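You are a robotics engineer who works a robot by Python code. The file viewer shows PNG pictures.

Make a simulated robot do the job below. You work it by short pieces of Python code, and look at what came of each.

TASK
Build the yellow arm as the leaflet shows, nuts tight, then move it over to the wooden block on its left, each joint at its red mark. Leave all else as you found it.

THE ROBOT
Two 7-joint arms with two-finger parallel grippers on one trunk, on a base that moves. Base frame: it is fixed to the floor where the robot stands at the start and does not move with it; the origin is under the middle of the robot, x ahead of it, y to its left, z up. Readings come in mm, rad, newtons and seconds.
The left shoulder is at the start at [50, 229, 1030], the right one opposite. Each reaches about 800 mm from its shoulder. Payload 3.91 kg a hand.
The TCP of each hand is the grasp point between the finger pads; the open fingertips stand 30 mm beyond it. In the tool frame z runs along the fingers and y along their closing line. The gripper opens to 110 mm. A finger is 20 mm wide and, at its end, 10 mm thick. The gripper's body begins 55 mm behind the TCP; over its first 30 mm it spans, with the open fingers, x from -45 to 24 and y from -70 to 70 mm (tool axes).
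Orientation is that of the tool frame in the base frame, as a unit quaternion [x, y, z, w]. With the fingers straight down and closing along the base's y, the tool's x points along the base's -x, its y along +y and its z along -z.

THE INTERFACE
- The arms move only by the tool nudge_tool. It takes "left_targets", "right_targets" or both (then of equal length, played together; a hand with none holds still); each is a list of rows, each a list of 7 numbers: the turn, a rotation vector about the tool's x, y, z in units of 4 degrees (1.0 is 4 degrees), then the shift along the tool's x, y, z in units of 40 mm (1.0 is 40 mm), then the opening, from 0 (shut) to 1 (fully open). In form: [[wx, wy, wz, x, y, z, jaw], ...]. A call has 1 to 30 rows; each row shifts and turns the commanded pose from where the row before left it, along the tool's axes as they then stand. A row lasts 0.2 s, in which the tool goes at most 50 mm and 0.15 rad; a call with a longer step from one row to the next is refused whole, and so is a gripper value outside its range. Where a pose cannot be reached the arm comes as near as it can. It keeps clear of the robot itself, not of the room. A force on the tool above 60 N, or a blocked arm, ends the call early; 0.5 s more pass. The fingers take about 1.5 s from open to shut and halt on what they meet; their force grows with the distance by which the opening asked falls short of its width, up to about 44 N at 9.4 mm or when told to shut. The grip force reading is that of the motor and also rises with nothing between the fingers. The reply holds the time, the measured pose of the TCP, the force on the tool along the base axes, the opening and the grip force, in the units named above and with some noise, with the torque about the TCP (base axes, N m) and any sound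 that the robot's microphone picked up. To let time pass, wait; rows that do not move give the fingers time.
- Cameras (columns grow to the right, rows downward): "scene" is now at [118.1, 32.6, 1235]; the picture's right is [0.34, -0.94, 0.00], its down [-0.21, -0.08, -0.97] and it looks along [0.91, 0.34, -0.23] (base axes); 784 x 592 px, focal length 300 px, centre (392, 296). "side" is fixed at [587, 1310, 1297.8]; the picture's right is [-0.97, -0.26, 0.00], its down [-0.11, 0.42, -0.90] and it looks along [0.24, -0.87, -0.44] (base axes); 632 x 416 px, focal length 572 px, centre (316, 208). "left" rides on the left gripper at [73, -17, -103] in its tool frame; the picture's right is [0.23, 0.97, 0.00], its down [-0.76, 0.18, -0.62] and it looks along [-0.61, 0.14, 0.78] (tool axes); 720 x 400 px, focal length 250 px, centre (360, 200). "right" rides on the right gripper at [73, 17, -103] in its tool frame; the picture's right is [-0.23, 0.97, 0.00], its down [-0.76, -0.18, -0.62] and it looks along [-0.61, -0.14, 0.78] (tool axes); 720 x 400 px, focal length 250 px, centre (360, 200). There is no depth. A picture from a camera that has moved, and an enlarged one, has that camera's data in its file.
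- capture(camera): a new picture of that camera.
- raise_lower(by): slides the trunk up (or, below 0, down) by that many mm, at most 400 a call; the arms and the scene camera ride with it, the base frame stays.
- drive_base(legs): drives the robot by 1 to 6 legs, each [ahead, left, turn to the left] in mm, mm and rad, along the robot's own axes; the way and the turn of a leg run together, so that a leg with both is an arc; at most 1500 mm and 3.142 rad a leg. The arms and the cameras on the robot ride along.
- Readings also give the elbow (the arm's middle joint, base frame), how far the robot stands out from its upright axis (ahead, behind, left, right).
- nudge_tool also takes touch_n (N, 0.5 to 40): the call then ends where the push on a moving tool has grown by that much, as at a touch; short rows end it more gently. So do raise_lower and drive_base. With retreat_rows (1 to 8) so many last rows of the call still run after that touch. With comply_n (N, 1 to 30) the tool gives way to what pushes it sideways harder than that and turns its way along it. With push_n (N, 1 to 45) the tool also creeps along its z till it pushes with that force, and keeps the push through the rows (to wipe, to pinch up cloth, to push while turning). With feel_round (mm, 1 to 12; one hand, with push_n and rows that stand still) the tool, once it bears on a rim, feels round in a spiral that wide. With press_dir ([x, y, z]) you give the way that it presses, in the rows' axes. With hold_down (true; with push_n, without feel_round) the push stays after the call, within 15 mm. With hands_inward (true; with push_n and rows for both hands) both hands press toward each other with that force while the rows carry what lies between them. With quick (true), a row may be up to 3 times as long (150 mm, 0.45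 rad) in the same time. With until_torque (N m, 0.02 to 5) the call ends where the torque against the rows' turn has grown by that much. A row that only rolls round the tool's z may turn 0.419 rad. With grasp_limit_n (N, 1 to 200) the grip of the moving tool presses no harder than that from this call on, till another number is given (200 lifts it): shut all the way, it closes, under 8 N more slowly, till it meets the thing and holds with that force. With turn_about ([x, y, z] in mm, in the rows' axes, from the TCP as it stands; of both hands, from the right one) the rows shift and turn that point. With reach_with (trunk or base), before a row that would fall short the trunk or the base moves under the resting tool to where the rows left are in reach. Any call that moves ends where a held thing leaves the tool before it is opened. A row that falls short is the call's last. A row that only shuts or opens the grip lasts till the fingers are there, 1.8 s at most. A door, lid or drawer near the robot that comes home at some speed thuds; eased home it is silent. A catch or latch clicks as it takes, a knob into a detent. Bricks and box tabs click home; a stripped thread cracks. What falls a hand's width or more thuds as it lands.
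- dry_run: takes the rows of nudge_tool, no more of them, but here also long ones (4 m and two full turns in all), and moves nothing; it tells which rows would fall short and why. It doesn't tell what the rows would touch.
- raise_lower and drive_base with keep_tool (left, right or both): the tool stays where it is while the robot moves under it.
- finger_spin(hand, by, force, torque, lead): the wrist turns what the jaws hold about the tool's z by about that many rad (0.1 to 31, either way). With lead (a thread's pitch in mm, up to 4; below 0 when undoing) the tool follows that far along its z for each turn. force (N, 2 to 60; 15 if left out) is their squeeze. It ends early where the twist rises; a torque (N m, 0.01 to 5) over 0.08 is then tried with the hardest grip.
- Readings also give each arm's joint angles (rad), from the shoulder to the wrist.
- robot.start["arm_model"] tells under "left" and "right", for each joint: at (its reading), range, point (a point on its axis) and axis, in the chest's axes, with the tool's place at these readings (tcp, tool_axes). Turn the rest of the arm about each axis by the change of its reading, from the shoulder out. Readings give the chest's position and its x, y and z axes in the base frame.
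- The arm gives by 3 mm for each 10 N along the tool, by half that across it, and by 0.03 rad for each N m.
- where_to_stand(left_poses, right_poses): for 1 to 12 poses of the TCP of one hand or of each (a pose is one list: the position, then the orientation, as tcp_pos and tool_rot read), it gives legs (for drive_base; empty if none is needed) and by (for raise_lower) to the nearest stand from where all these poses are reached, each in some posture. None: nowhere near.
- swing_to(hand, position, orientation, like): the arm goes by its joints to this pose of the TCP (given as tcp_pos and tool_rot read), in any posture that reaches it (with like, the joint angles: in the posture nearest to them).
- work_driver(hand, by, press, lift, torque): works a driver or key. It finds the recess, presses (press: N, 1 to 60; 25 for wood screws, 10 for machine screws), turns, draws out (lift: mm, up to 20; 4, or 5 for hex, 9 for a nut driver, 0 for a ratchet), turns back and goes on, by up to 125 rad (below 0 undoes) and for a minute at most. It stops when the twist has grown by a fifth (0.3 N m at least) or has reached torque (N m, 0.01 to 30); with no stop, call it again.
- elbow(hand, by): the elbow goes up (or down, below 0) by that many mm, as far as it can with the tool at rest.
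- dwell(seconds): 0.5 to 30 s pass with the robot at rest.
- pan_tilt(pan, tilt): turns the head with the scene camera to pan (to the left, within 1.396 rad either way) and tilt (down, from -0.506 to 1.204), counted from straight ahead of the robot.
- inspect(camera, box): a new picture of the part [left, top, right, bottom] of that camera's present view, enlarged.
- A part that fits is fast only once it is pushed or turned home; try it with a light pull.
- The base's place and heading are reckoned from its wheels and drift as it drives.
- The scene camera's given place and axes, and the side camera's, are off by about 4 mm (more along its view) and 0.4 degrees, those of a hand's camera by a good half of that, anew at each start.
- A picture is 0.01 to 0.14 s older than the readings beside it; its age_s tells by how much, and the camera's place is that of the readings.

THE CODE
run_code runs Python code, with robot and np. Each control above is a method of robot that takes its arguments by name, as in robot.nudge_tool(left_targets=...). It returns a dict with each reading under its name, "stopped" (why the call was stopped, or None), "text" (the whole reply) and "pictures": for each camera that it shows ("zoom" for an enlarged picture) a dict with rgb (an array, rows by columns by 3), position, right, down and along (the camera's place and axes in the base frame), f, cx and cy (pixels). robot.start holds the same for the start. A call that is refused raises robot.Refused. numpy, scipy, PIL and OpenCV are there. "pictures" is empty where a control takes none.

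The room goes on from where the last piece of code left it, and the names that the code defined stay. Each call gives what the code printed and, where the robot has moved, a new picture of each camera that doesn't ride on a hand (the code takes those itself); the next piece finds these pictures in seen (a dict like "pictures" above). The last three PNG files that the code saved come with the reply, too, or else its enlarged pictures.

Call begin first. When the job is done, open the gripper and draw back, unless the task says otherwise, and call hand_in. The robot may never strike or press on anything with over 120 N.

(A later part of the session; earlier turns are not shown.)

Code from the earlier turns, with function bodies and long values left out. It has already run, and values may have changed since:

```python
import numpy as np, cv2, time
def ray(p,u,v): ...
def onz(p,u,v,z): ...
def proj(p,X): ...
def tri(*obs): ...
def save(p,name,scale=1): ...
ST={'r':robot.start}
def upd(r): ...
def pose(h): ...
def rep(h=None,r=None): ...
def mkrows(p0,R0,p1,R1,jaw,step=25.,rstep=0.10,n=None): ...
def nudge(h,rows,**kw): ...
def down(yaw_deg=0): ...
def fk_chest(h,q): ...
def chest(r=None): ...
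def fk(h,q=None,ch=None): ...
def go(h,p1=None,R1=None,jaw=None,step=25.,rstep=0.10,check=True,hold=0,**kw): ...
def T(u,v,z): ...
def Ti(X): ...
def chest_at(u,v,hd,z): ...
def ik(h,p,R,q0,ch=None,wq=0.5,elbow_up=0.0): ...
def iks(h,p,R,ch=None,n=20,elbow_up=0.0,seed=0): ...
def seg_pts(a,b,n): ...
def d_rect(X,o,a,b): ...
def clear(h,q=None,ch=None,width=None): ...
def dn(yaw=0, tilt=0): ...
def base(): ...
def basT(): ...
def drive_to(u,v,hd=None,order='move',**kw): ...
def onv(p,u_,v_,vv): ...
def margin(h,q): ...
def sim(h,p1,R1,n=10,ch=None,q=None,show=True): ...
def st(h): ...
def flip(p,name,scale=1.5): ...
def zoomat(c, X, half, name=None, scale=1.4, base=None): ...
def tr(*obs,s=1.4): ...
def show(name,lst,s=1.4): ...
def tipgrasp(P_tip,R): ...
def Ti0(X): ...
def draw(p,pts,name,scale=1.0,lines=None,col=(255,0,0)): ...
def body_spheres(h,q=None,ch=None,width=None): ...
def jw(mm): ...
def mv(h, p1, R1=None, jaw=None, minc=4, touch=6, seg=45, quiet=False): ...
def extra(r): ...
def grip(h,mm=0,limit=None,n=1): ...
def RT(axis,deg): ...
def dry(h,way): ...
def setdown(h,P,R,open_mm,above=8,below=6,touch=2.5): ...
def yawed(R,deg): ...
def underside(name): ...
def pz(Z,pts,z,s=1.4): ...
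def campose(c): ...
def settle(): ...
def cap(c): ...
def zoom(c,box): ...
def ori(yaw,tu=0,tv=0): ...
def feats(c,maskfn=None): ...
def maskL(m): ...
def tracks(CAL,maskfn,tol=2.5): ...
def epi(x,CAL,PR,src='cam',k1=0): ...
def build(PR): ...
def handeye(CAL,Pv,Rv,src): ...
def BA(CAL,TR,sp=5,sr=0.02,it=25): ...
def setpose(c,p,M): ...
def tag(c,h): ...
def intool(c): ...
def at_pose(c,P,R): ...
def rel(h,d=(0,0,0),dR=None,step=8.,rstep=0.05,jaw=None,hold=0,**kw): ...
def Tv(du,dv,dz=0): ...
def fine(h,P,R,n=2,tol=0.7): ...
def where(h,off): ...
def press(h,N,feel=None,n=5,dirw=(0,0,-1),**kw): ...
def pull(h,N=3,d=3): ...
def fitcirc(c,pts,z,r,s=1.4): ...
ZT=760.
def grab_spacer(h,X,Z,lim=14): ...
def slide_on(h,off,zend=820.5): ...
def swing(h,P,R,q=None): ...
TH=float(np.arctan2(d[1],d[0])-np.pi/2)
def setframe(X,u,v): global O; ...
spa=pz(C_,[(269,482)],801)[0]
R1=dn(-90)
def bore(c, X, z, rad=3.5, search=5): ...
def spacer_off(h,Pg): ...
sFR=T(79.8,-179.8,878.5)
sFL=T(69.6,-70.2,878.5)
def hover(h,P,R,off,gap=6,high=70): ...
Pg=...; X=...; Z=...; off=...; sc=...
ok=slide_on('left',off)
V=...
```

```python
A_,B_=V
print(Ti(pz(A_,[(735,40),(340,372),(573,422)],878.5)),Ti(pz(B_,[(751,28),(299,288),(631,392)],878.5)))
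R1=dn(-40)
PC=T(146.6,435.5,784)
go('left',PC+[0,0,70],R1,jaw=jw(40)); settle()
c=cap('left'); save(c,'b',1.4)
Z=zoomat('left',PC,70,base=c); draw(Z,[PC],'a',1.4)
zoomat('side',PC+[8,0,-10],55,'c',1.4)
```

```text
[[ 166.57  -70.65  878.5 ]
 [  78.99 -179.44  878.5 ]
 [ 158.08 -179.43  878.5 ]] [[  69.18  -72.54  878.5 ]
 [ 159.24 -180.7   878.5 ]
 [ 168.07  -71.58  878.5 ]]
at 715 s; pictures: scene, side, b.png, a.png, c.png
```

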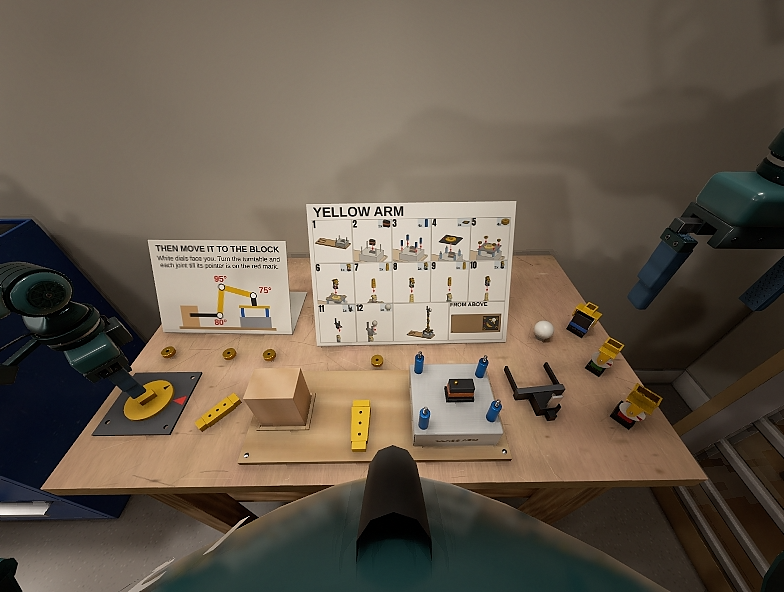

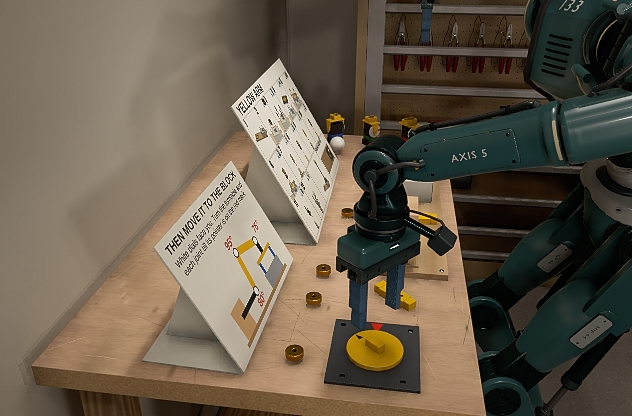

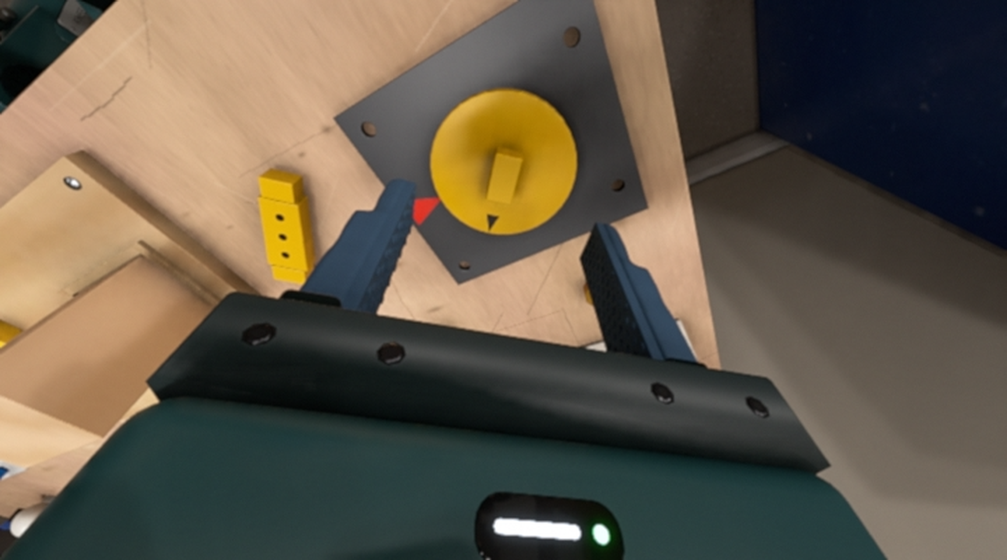

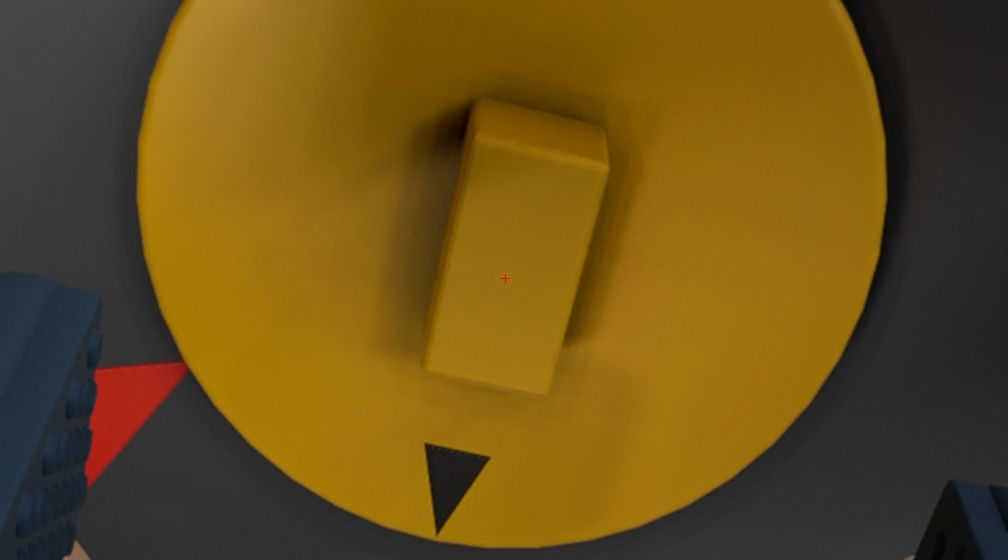

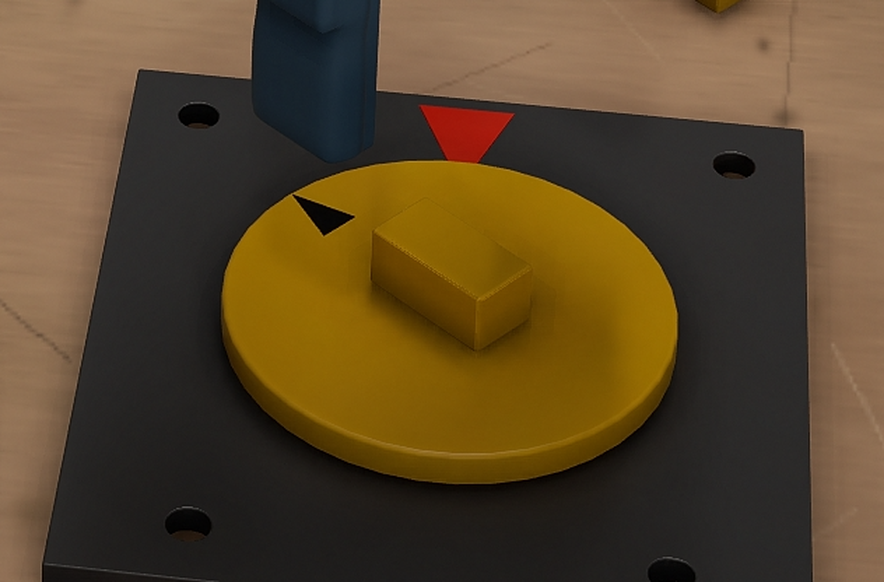

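```python
pg=pz(Z,[(473,135),(609,167),(549,395),(423,369)],782); X=pg.mean(0); d=np.roll(pg,-1,0)-pg
print(Ti(X),np.linalg.norm(d,axis=1),np.degrees(np.arctan2(d[:,1],d[:,0])-TH))
rel('left',np.r_[(X-Z['tcp'])[:2],-40],hold=1)
r=rel('left',[0,0,-18],step=2,touch_n=3); c=cap('left'); print('disc top',c['tcp'][2]-30)
rel('left',[0,0,1.2],hold=1)
grip('left',0,35)
c=cap('left'); Pg,Rg=c['tcp'],c['R']; print(Ti(Pg)); save(c,'a',1.4)
```

```text
[147.06 436.11 782.  ] [13.72 25.14 13.73 25.27] [  50.16  -39.49 -129.3   140.48]
  >> stopped in row 9 (left hand): the force on the tool changed by as much as was asked; the commanded pose now lies on the row's line, as far along as the tool got
disc top 771.7763924044368
grip 13.4 27.5 F [-0.6, -0.3, -1.1] None
[145.75 434.95 802.49]
at 722 s; pictures: scene, side, a.png
```

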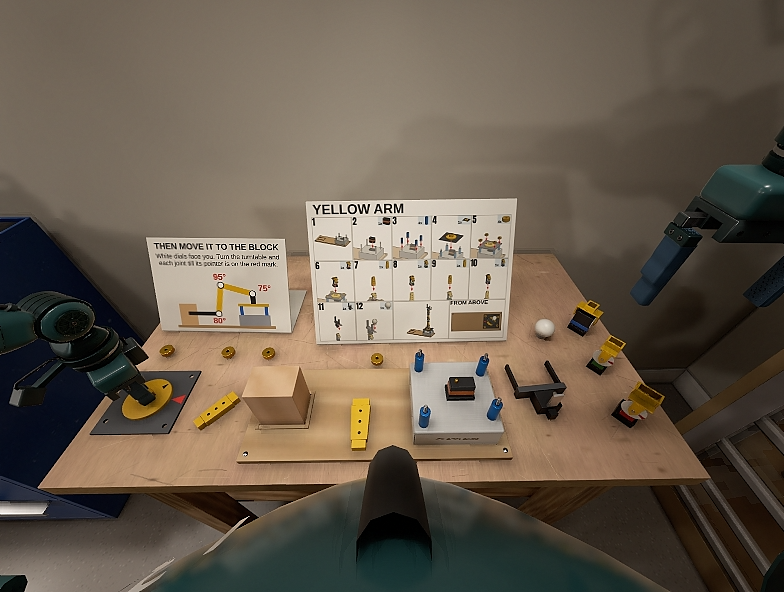

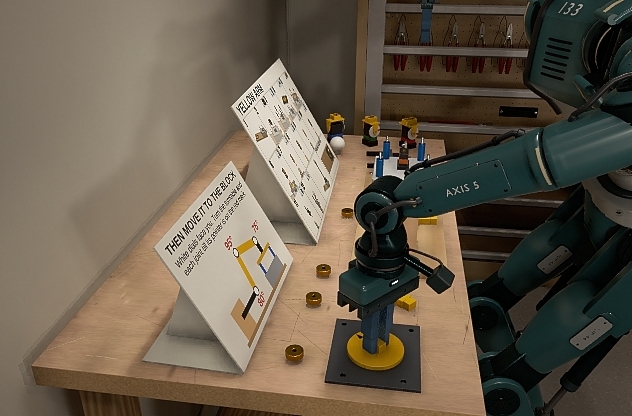

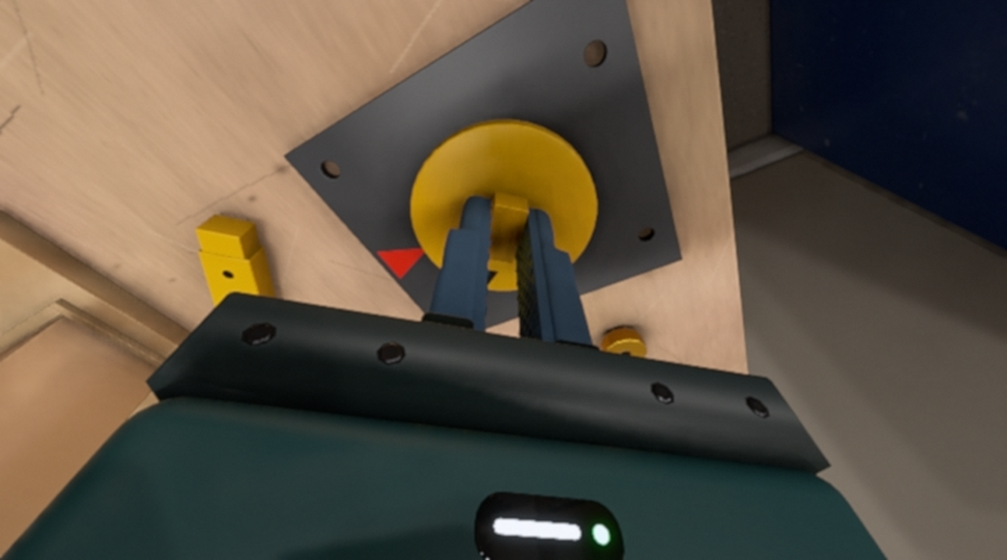

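```python
Zp0=zoom('left',[200,10,500,177])
rel('left',[0,0,30],step=8); rel('left',[0,0,190],step=20)
Zp1=zoom('left',[200,10,500,177]); print(ST['r']['left_contact_force'])
go('left',T(120,200,1020),dn(-130),step=20,rstep=0.08)
print(dry('left',[(T(120,-125,1000),dn(-220)),(T(120,-125,900),dn(-220))]))
go('left',T(120,-125,1000),dn(-220),step=20,rstep=0.08); settle(); st('left')
Zp2=zoom('left',[200,10,500,177])
save(Zp0,'a',1.4);save(Zp2,'b',1.4)
```

```text
[-0.5, -0.5, -1.2]
every row is in reach
left T [ 120.43 -126.99 1000.6 ] x [0.768, -0.64, 0.007] z [0.004, -0.006, -1.0] F [ 0.5 -0.4 -1.7] w 13.4 f 27.8 q [ 1.78 -0.04 -1.62  1.53  1.78 -1.52 -2.27] cz 1135.7
at 735 s; pictures: scene, side, a.png, b.png
```

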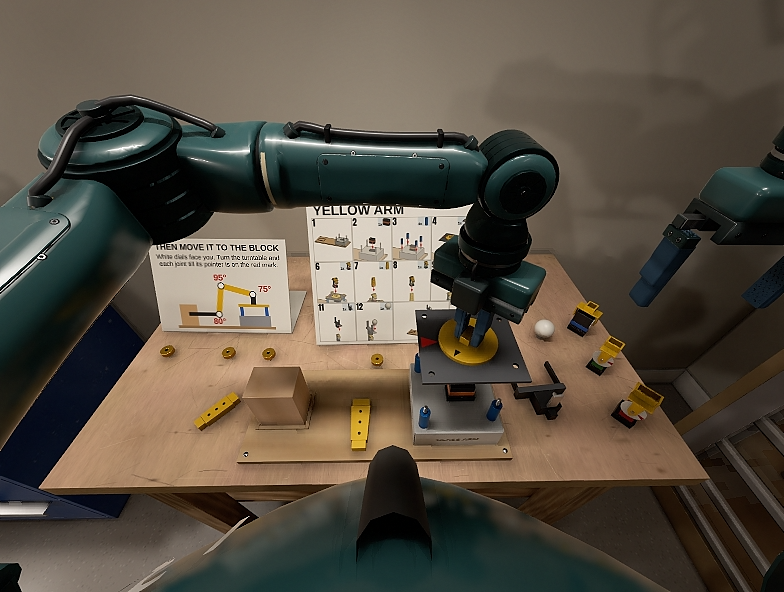

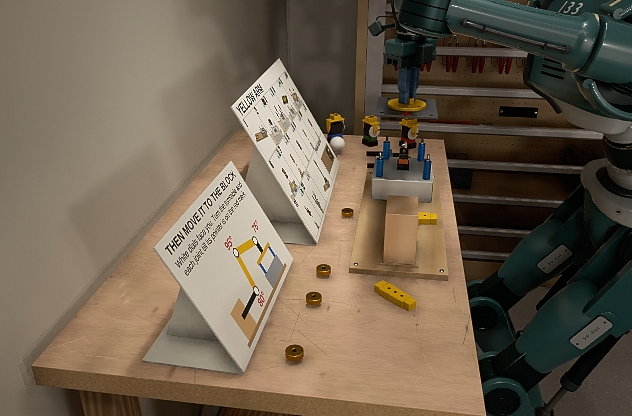

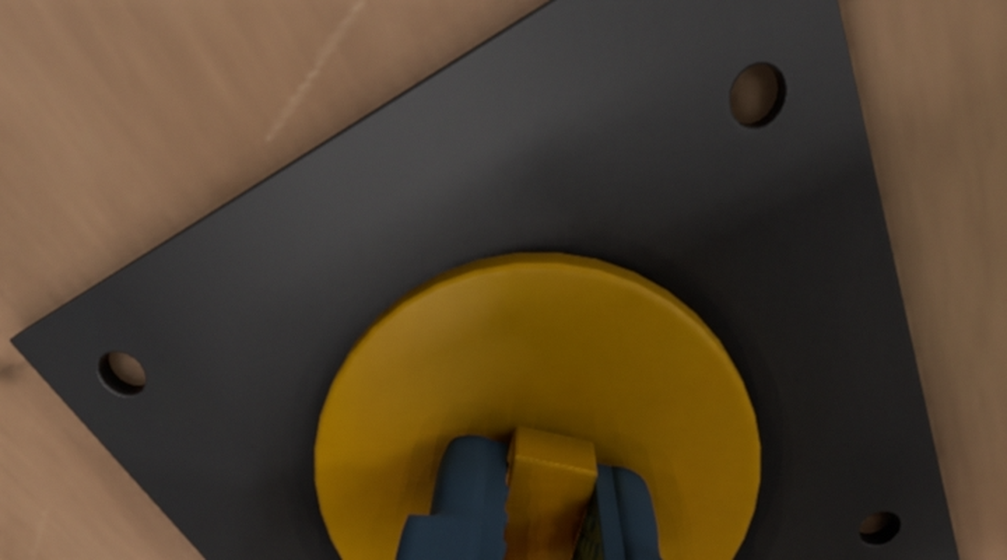

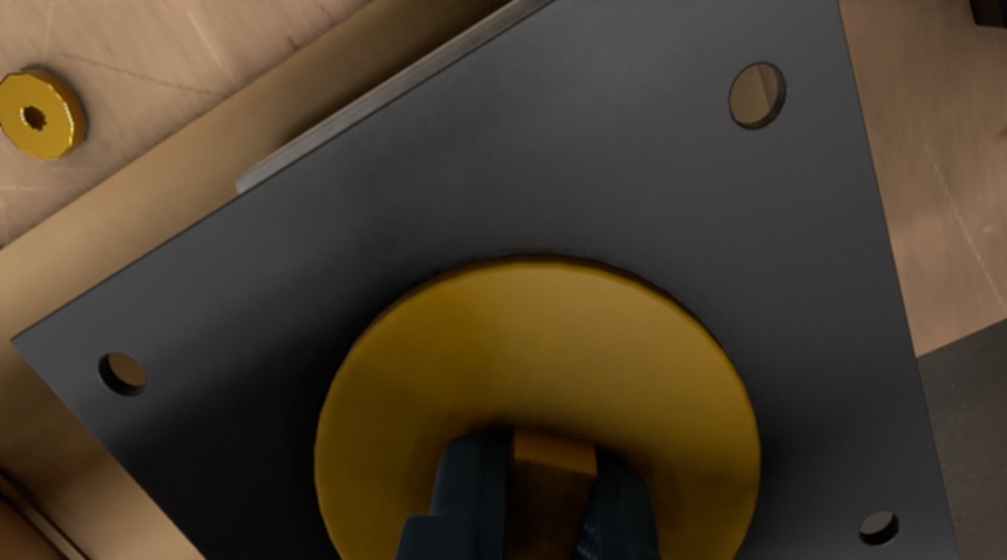

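```python
STUD={'BL':T(169.1,-70.3,878.5),'BR':T(159.3,-180.1,878.5),'FR':T(79.5,-180.1,878.5),'FL':T(69.5,-70.3,878.5)}
Ht=pz(intool(Zp2),[(122,373),(757,95),(879,528)],38.5); print(Ht,np.linalg.norm(np.roll(Ht,-1,0)-Ht,axis=1))
Sx=np.array([STUD[k] for k in ('BL','BR','FR')])
Rl=yawed(Rg,180); Hw=Rl.apply(Ht)
a=Hw[:,:2]-Hw[:,:2].mean(0); b=Sx[:,:2]-Sx[:,:2].mean(0)
ang=np.degrees(np.arctan2((a[:,0]*b[:,1]-a[:,1]*b[:,0]).sum(),(a*b).sum())); print(ang)
Rp=yawed(Rl,ang); offc=Ht.mean(0)+[0,0,4]
tg=Sx.mean(0)
go('left',tg+[0,0,12]-Rp.apply(offc),Rp,step=12)
fine('left',tg+[0,0,3]-Rp.apply(offc),Rp,n=3); st('left')
def holes_view():
    c=cap('left'); ims=[]
    for H,k in zip(Ht,('BL','BR','FR')):
        X=c['tcp']+c['R'].apply(H); z=zoomat('left',X,60,base=c); u,v=proj(z,X); u,v=int(u),int(v)
        im=np.pad(z['rgb'],((150,150),(150,150),(0,0)))[v+30:v+270,u+30:u+270]
        im=cv2.resize((255*(im/255.)**0.55).astype(np.uint8),None,fx=1.5,fy=1.5,interpolation=cv2.INTER_CUBIC)
        s=(proj(z,STUD[k])-[u-120,v-120])*1.5; cv2.drawMarker(im,(int(s[0]),int(s[1])),(255,0,0),cv2.MARKER_CROSS,9,1); ims.append(im)
    save(np.hstack(ims),'a')
holes_view()
zoomat('side',T(120,-125,870),53,'c',1.4); zoomat('scene',T(100,-125,880),90,'b',1.2)
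```

```text
[[  3.63 -74.31  38.5 ]
 [ 66.05  15.86  38.5 ]
 [  5.07  66.48  38.5 ]] [109.67  79.25 140.79]
0.1468713099704052
left T [ 119.36 -124.95  924.2 ] x [0.769, -0.639, -0.006] z [-0.005, 0.004, -1.0] F [-0.5  0.  -1.5] w 13.4 f 27.9 q [ 1.67 -0.05 -1.74  1.55  1.68 -1.41 -2.25] cz 1132.6
at 738 s; pictures: scene, side, a.png, c.png, b.png
```

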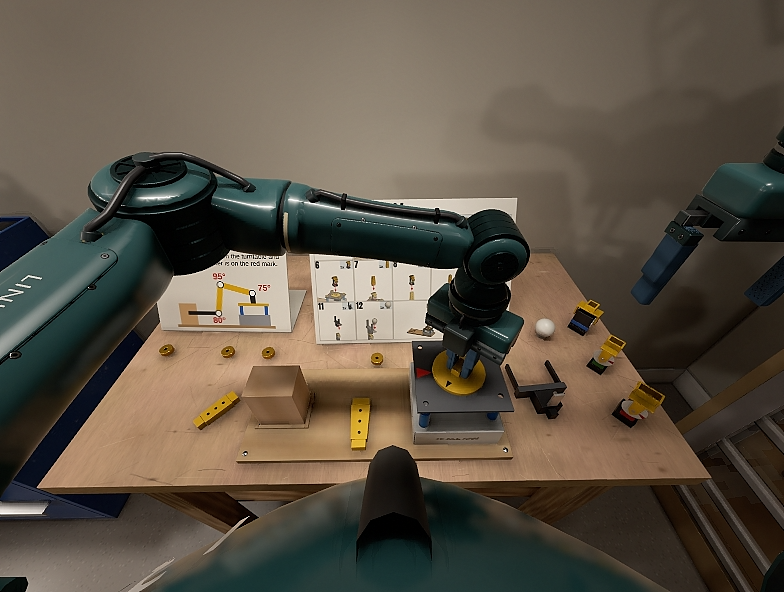

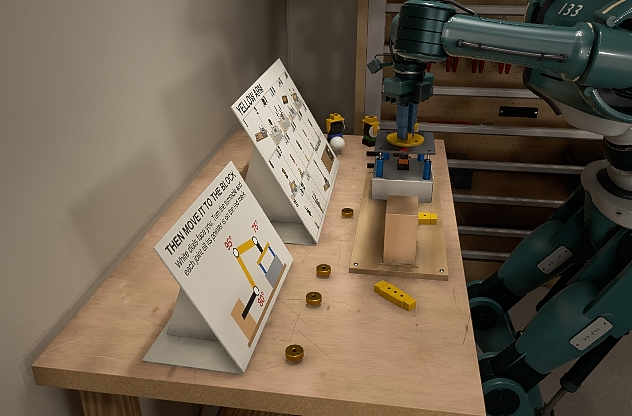

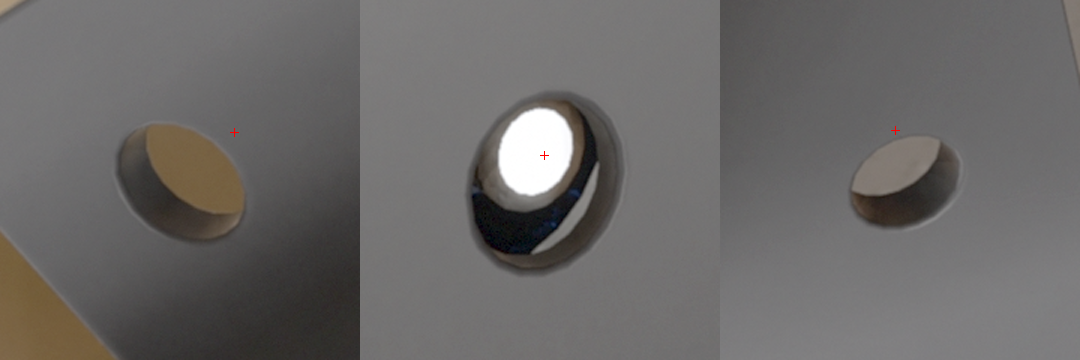

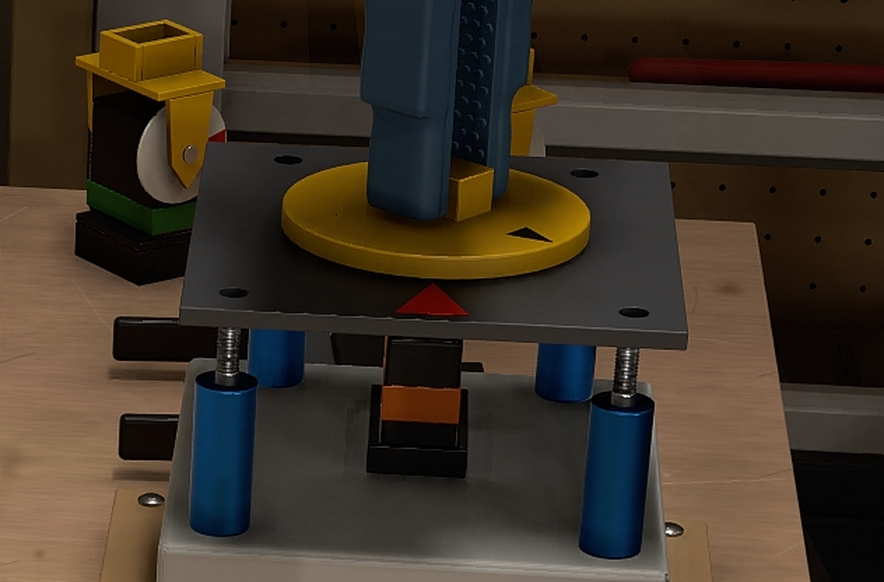

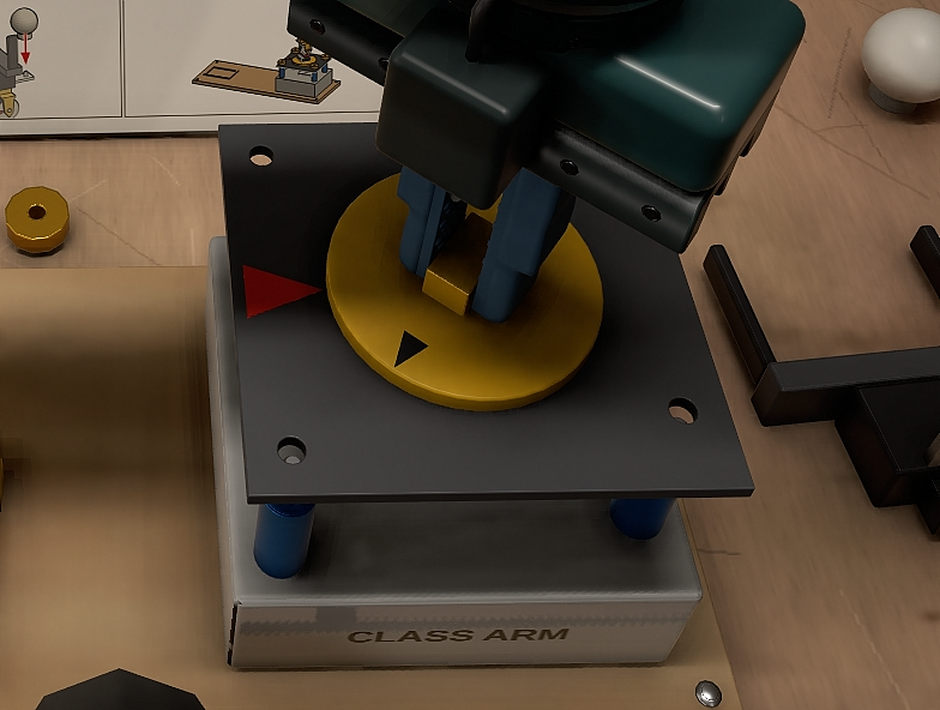

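```python
rel('left',Tv(0.5,0),hold=1)
offp=np.array([0,0,42.5])
r=rel('left',[0,0,-24],step=1.5,touch_n=4); where('left',offp)
holes_view()
zoomat('side',T(120,-125,870),53,'c',1.4); zoomat('scene',T(100,-125,880),90,'b',1.2)
```

```text
>> stopped in row 12 (left hand): the force on the tool changed by as much as was asked; the commanded pose now lies on the row's line, as far along as the tool got
at [ 119.71 -124.1   865.92] F [-1.  -1.1 -0.6] T [ 0.06 -0.04 -0.01] w 13.4
at 742 s; pictures: scene, side, a.png, c.png, b.png
```

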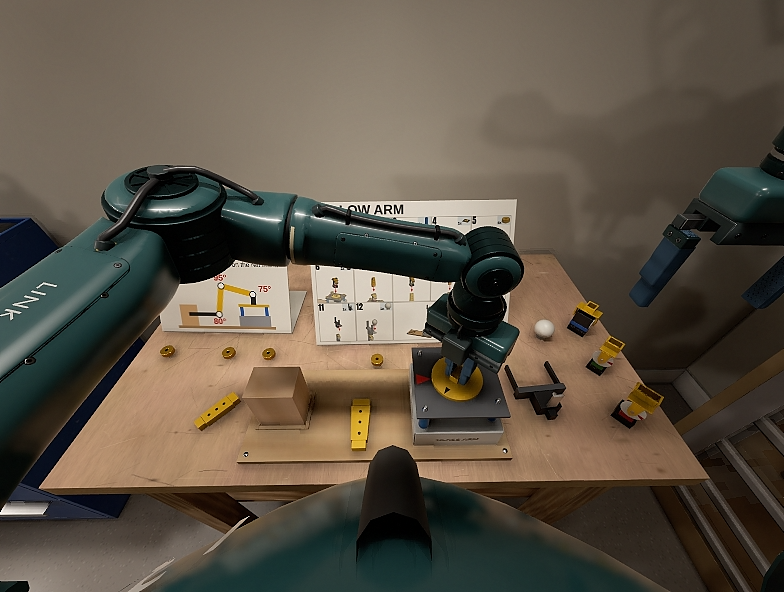

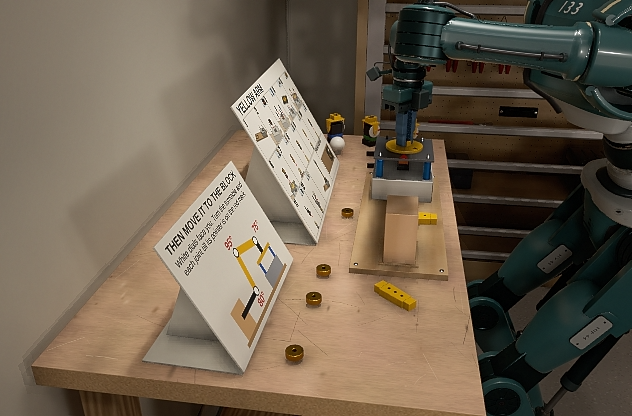

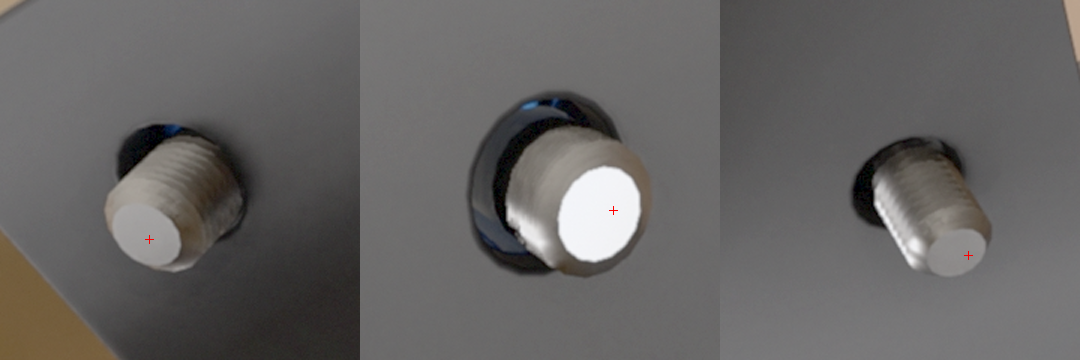

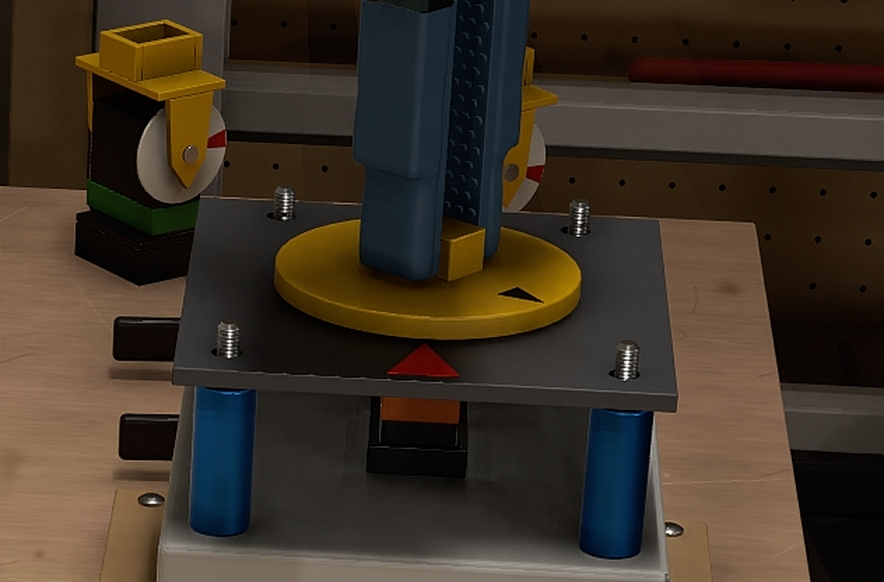

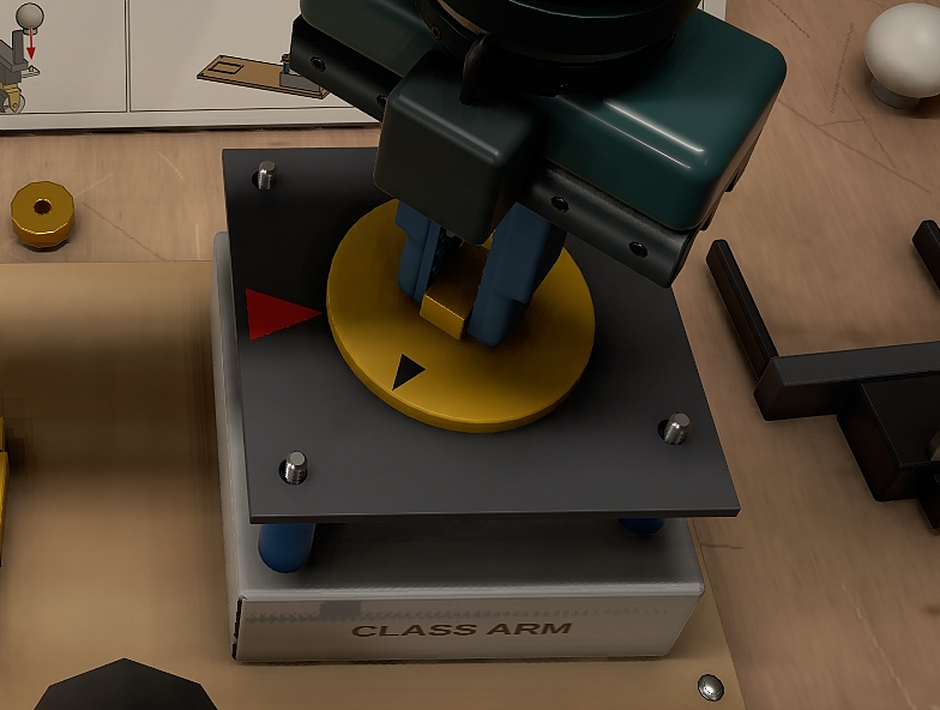

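```python
rel('left',[0,0,2],hold=1); rel('left',Tv(-0.5,-0.9),hold=1)
r=rel('left',[0,0,-10],step=1,touch_n=4); where('left',offp)
holes_view()
zoomat('side',T(120,-125,870),53,'c',1.4); zoomat('scene',T(100,-125,880),90,'b',1.2)
```

```text
>> stopped in row 9 (left hand): the force on the tool changed by as much as was asked; the commanded pose now lies on the row's line, as far along as the tool got
at [ 119.18 -125.53  862.78] F [0.3 0.2 0.3] T [ 0.01 -0.02  0.01] w 13.4
at 745 s; pictures: scene, side, a.png, c.png, b.png
```

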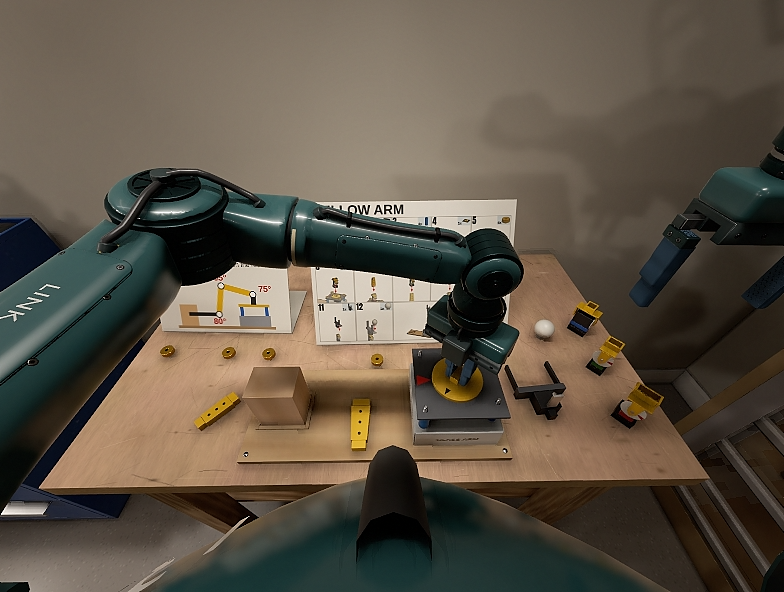

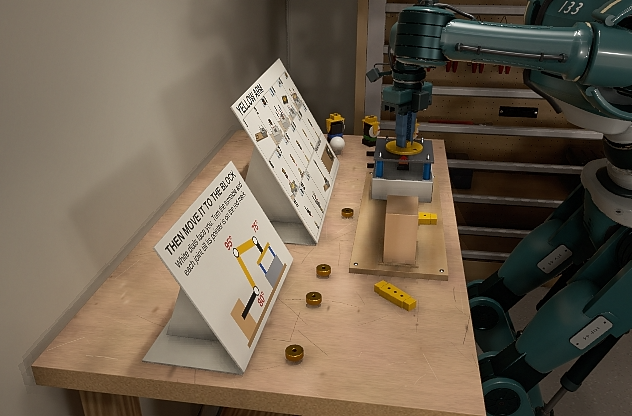

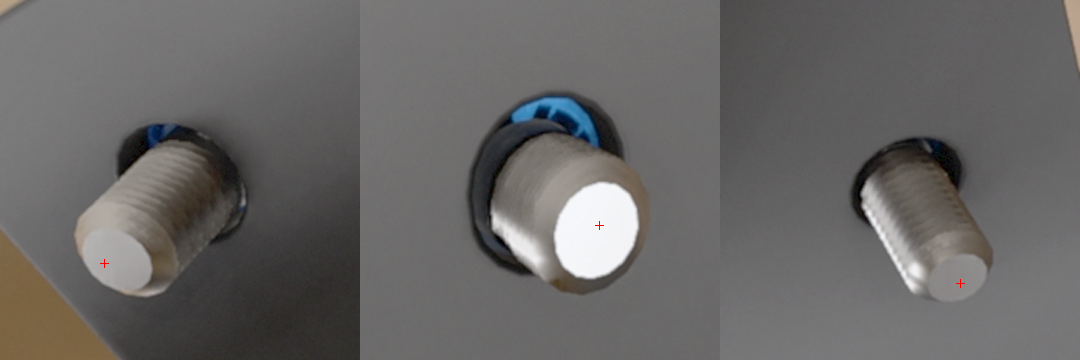

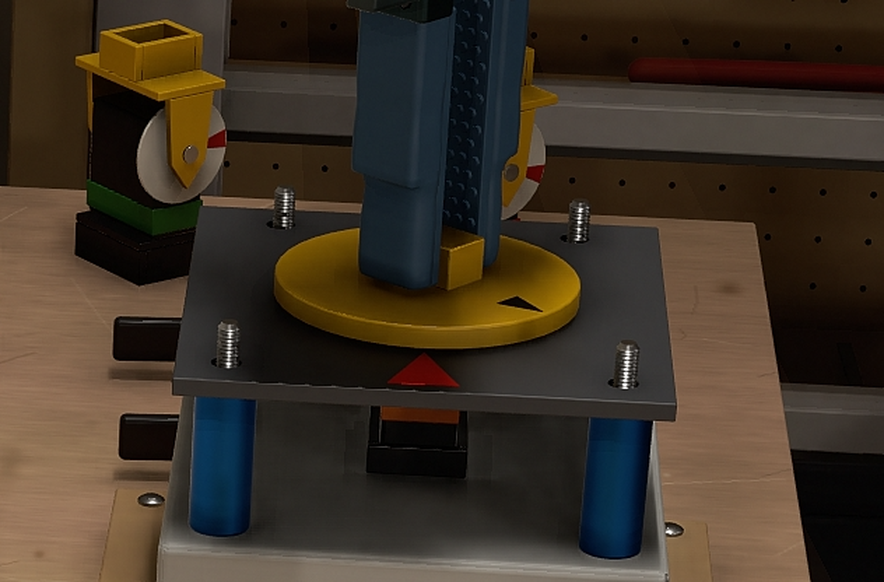

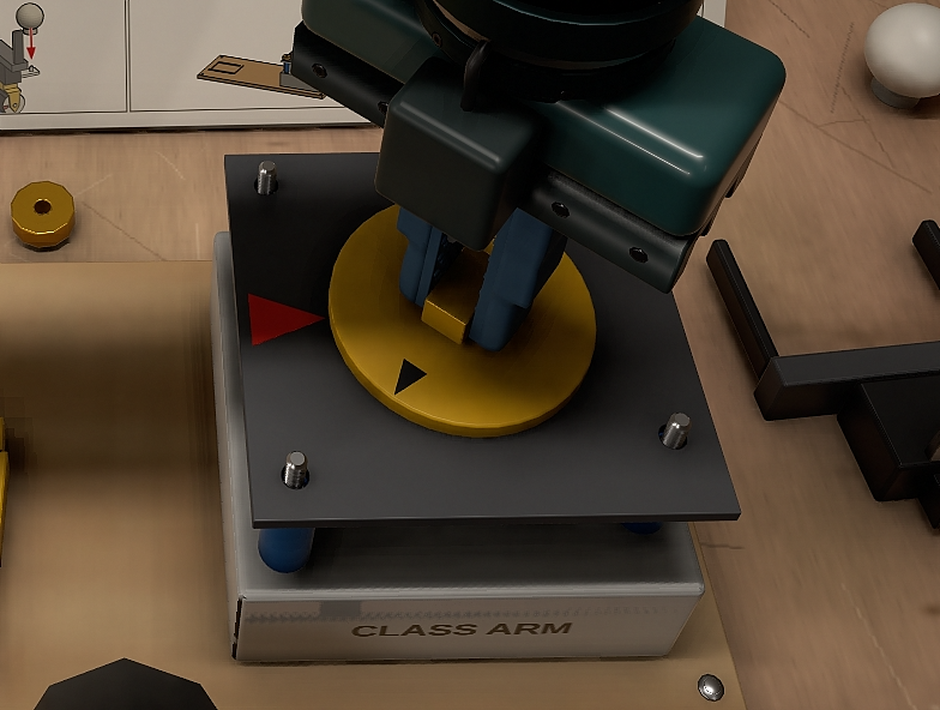

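```python
r=press('left',15,n=8); where('left',offp)
rel('left',[0,0,3.5],hold=1); where('left',offp)
nudge('left',[[0,0,0,0,0,0,jw(36)]]*3)
rel('left',[0,0,100],step=15)
go('left',T(170,-20,1000),dn(-90),jaw=jw(46))
zoomat('side',T(120,-125,870),53,'c',1.4); zoomat('scene',T(100,-125,870),80,'b',1.2)
```

```text
at [ 119.1  -125.64  862.75] F [-0.4  1.3 12.7] T [0.07 0.09 0.01] w 13.4
at [ 119.06 -125.63  862.74] F [0.5 1.2 7.4] T [ 0.1   0.15 -0.04] w 13.4
at 756 s; pictures: scene, side, c.png, b.png
```

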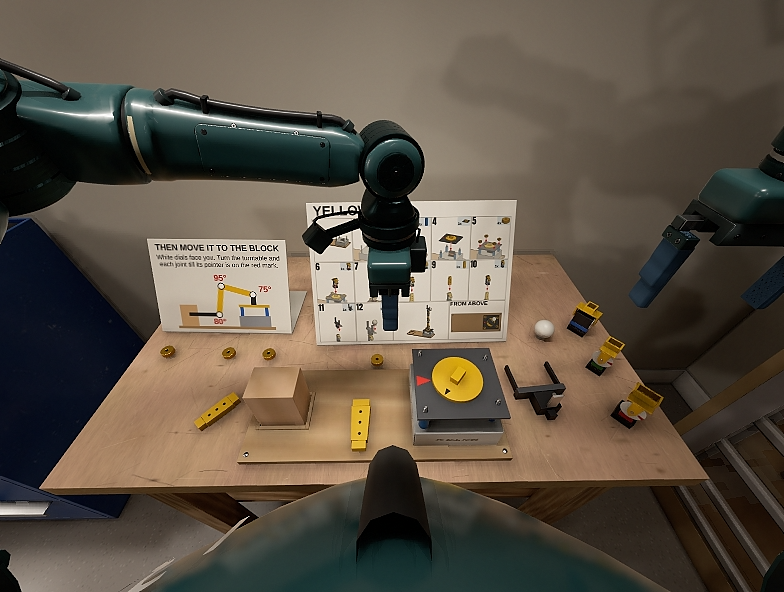

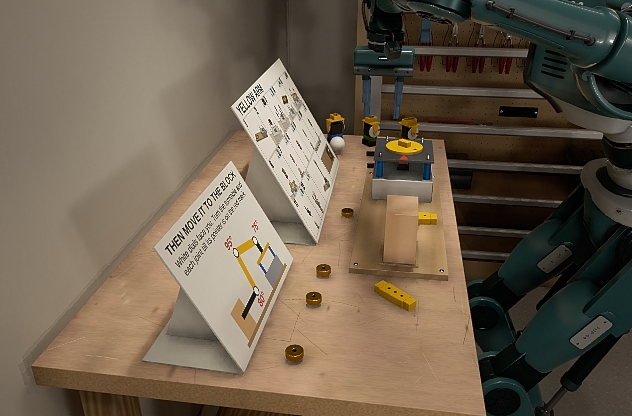

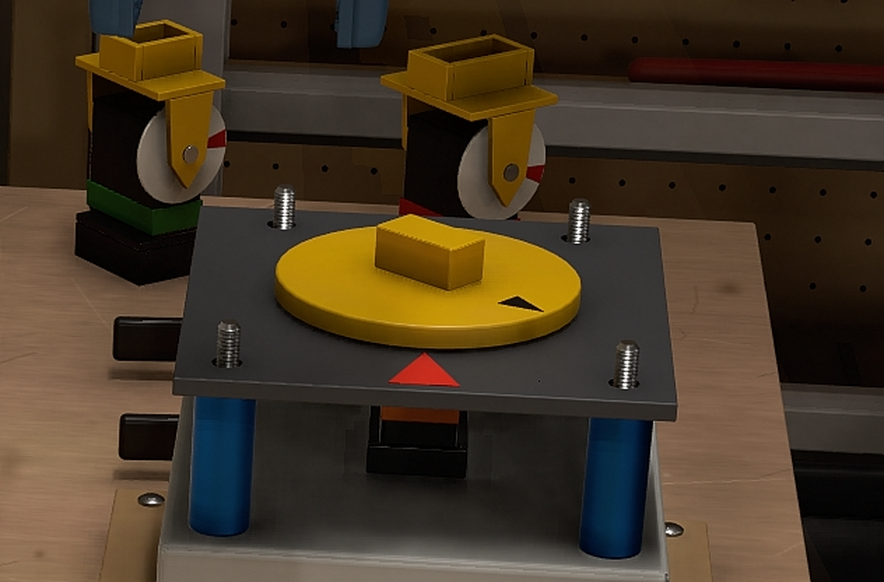

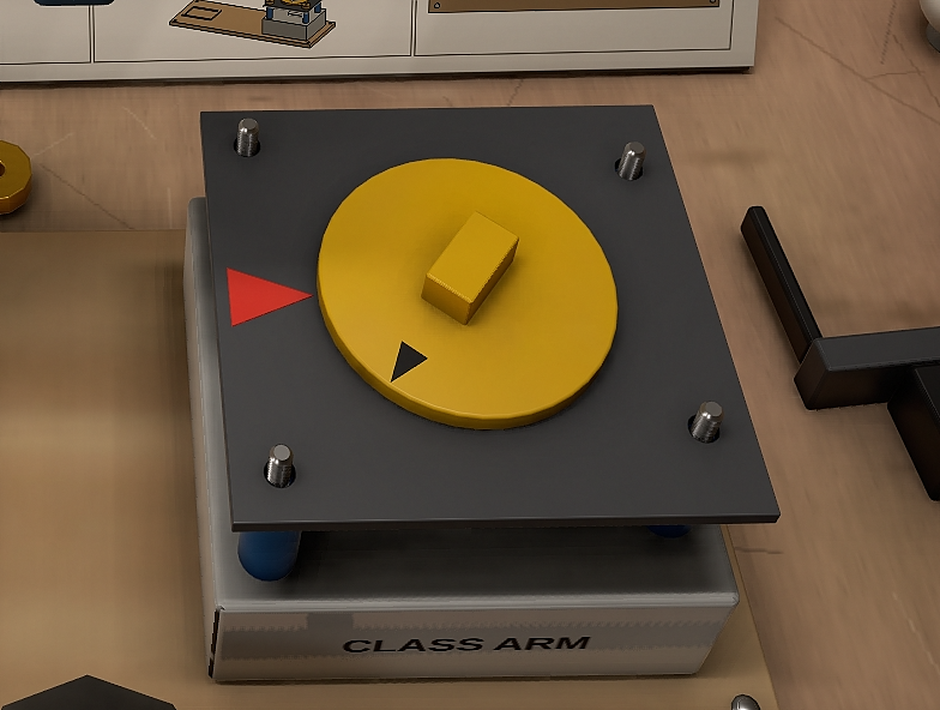

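```python
go('right',T(60,-480,1130),dn(0))
N0=T(227,8,773); R1=dn(-20)
go('left',N0+[0,0,130],R1,jaw=jw(46))
go('left',N0+[0,0,60],R1,step=15); settle(); print(clear('left'))
Z=zoomat('left',N0,60)
def nutcentre(c,X,z):
    # centre of the bore: dark disc against the bright brass top
    return bore(c,X,z,rad=3.2,search=6)
X,sc=nutcentre(Z,N0,773); print(Ti(X),sc); draw(Z,[X],'a',1.4)
zoomat('side',N0+[8,0,0],53,'c',1.4)
```

```text
Traceback (most recent call last):
  File "code103", line 2, in <module>
    go('right',T(60,-480,1130),dn(0))
    ~~^^^^^^^^^^^^^^^^^^^^^^^^^^^^^^^
  File "code9", line 10, in go
    if 'every row is in reach' not in t: raise RuntimeError('dry: '+t)
                                         ^^^^^^^^^^^^^^^^^^^^^^^^^^^^^
RuntimeError: dry: right hand would fall short: row 5, 6 (row 5: joint 1, 6 at its end (1 is at the shoulder); short by 7.0 mm and 0.0 rad; another posture of the arm reaches the last pose; with reach_with the robot looks for a place from which the rows are in reach)
at 756 s; pictures: scene, side
```

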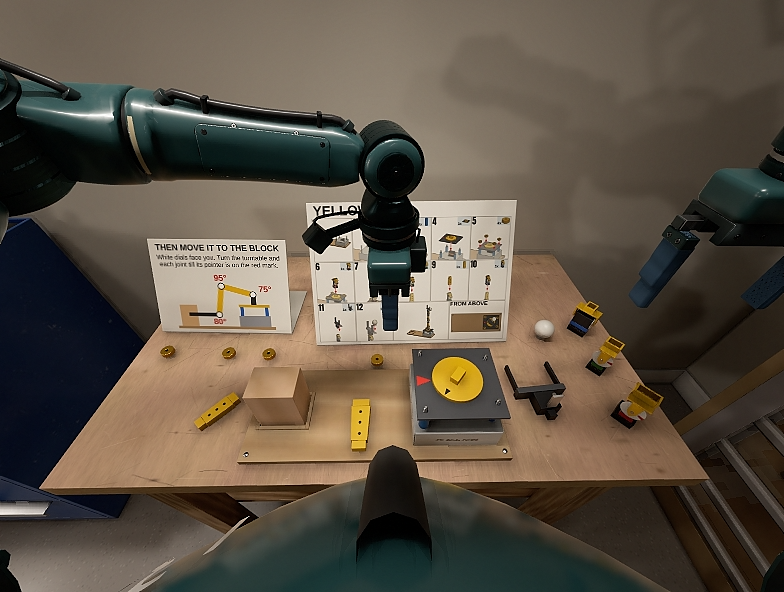

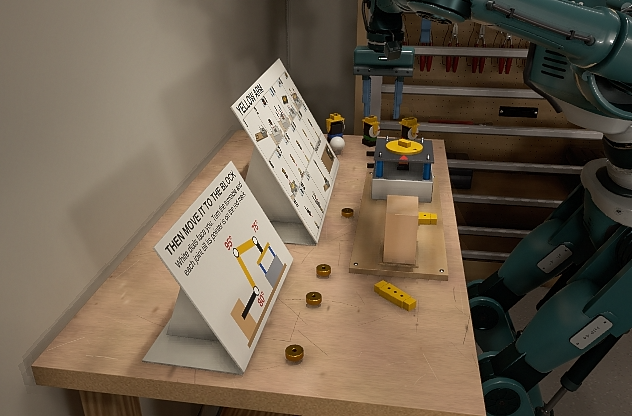

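```python
go('right',T(130,-460,1020),dn(0)); st('right')
N0=T(227,8,773); R1=dn(-20)
go('left',N0+[0,0,130],R1,jaw=jw(46))
go('left',N0+[0,0,60],R1,step=15); settle(); print(clear('left'))
Z=zoomat('left',N0,60)
def nutcentre(c,X,z):
    return bore(c,X,z,rad=3.2,search=6)
X,sc=nutcentre(Z,N0,773); print(Ti(X),sc); draw(Z,[X],'a',1.4)
zoomat('side',N0+[8,0,0],53,'c',1.4)
```

```text
right T [ 129.15 -462.41 1017.8 ] x [-1.0, 0.003, 0.004] z [-0.004, -0.002, -1.0] F [ 0.3 -0.5 -0.9] w 110.0 f 0.1 q [ 2.35  1.43 -2.2   1.84 -1.44  1.69 -2.75] cz 1138.1
{'sign1': (45, 'finger'), 'sign2': (174, 'body'), 'wall': (330, 'wristj')}
[228.57   8.52 773.  ] 0.28589016
at 762 s; pictures: scene, side, a.png, c.png
```

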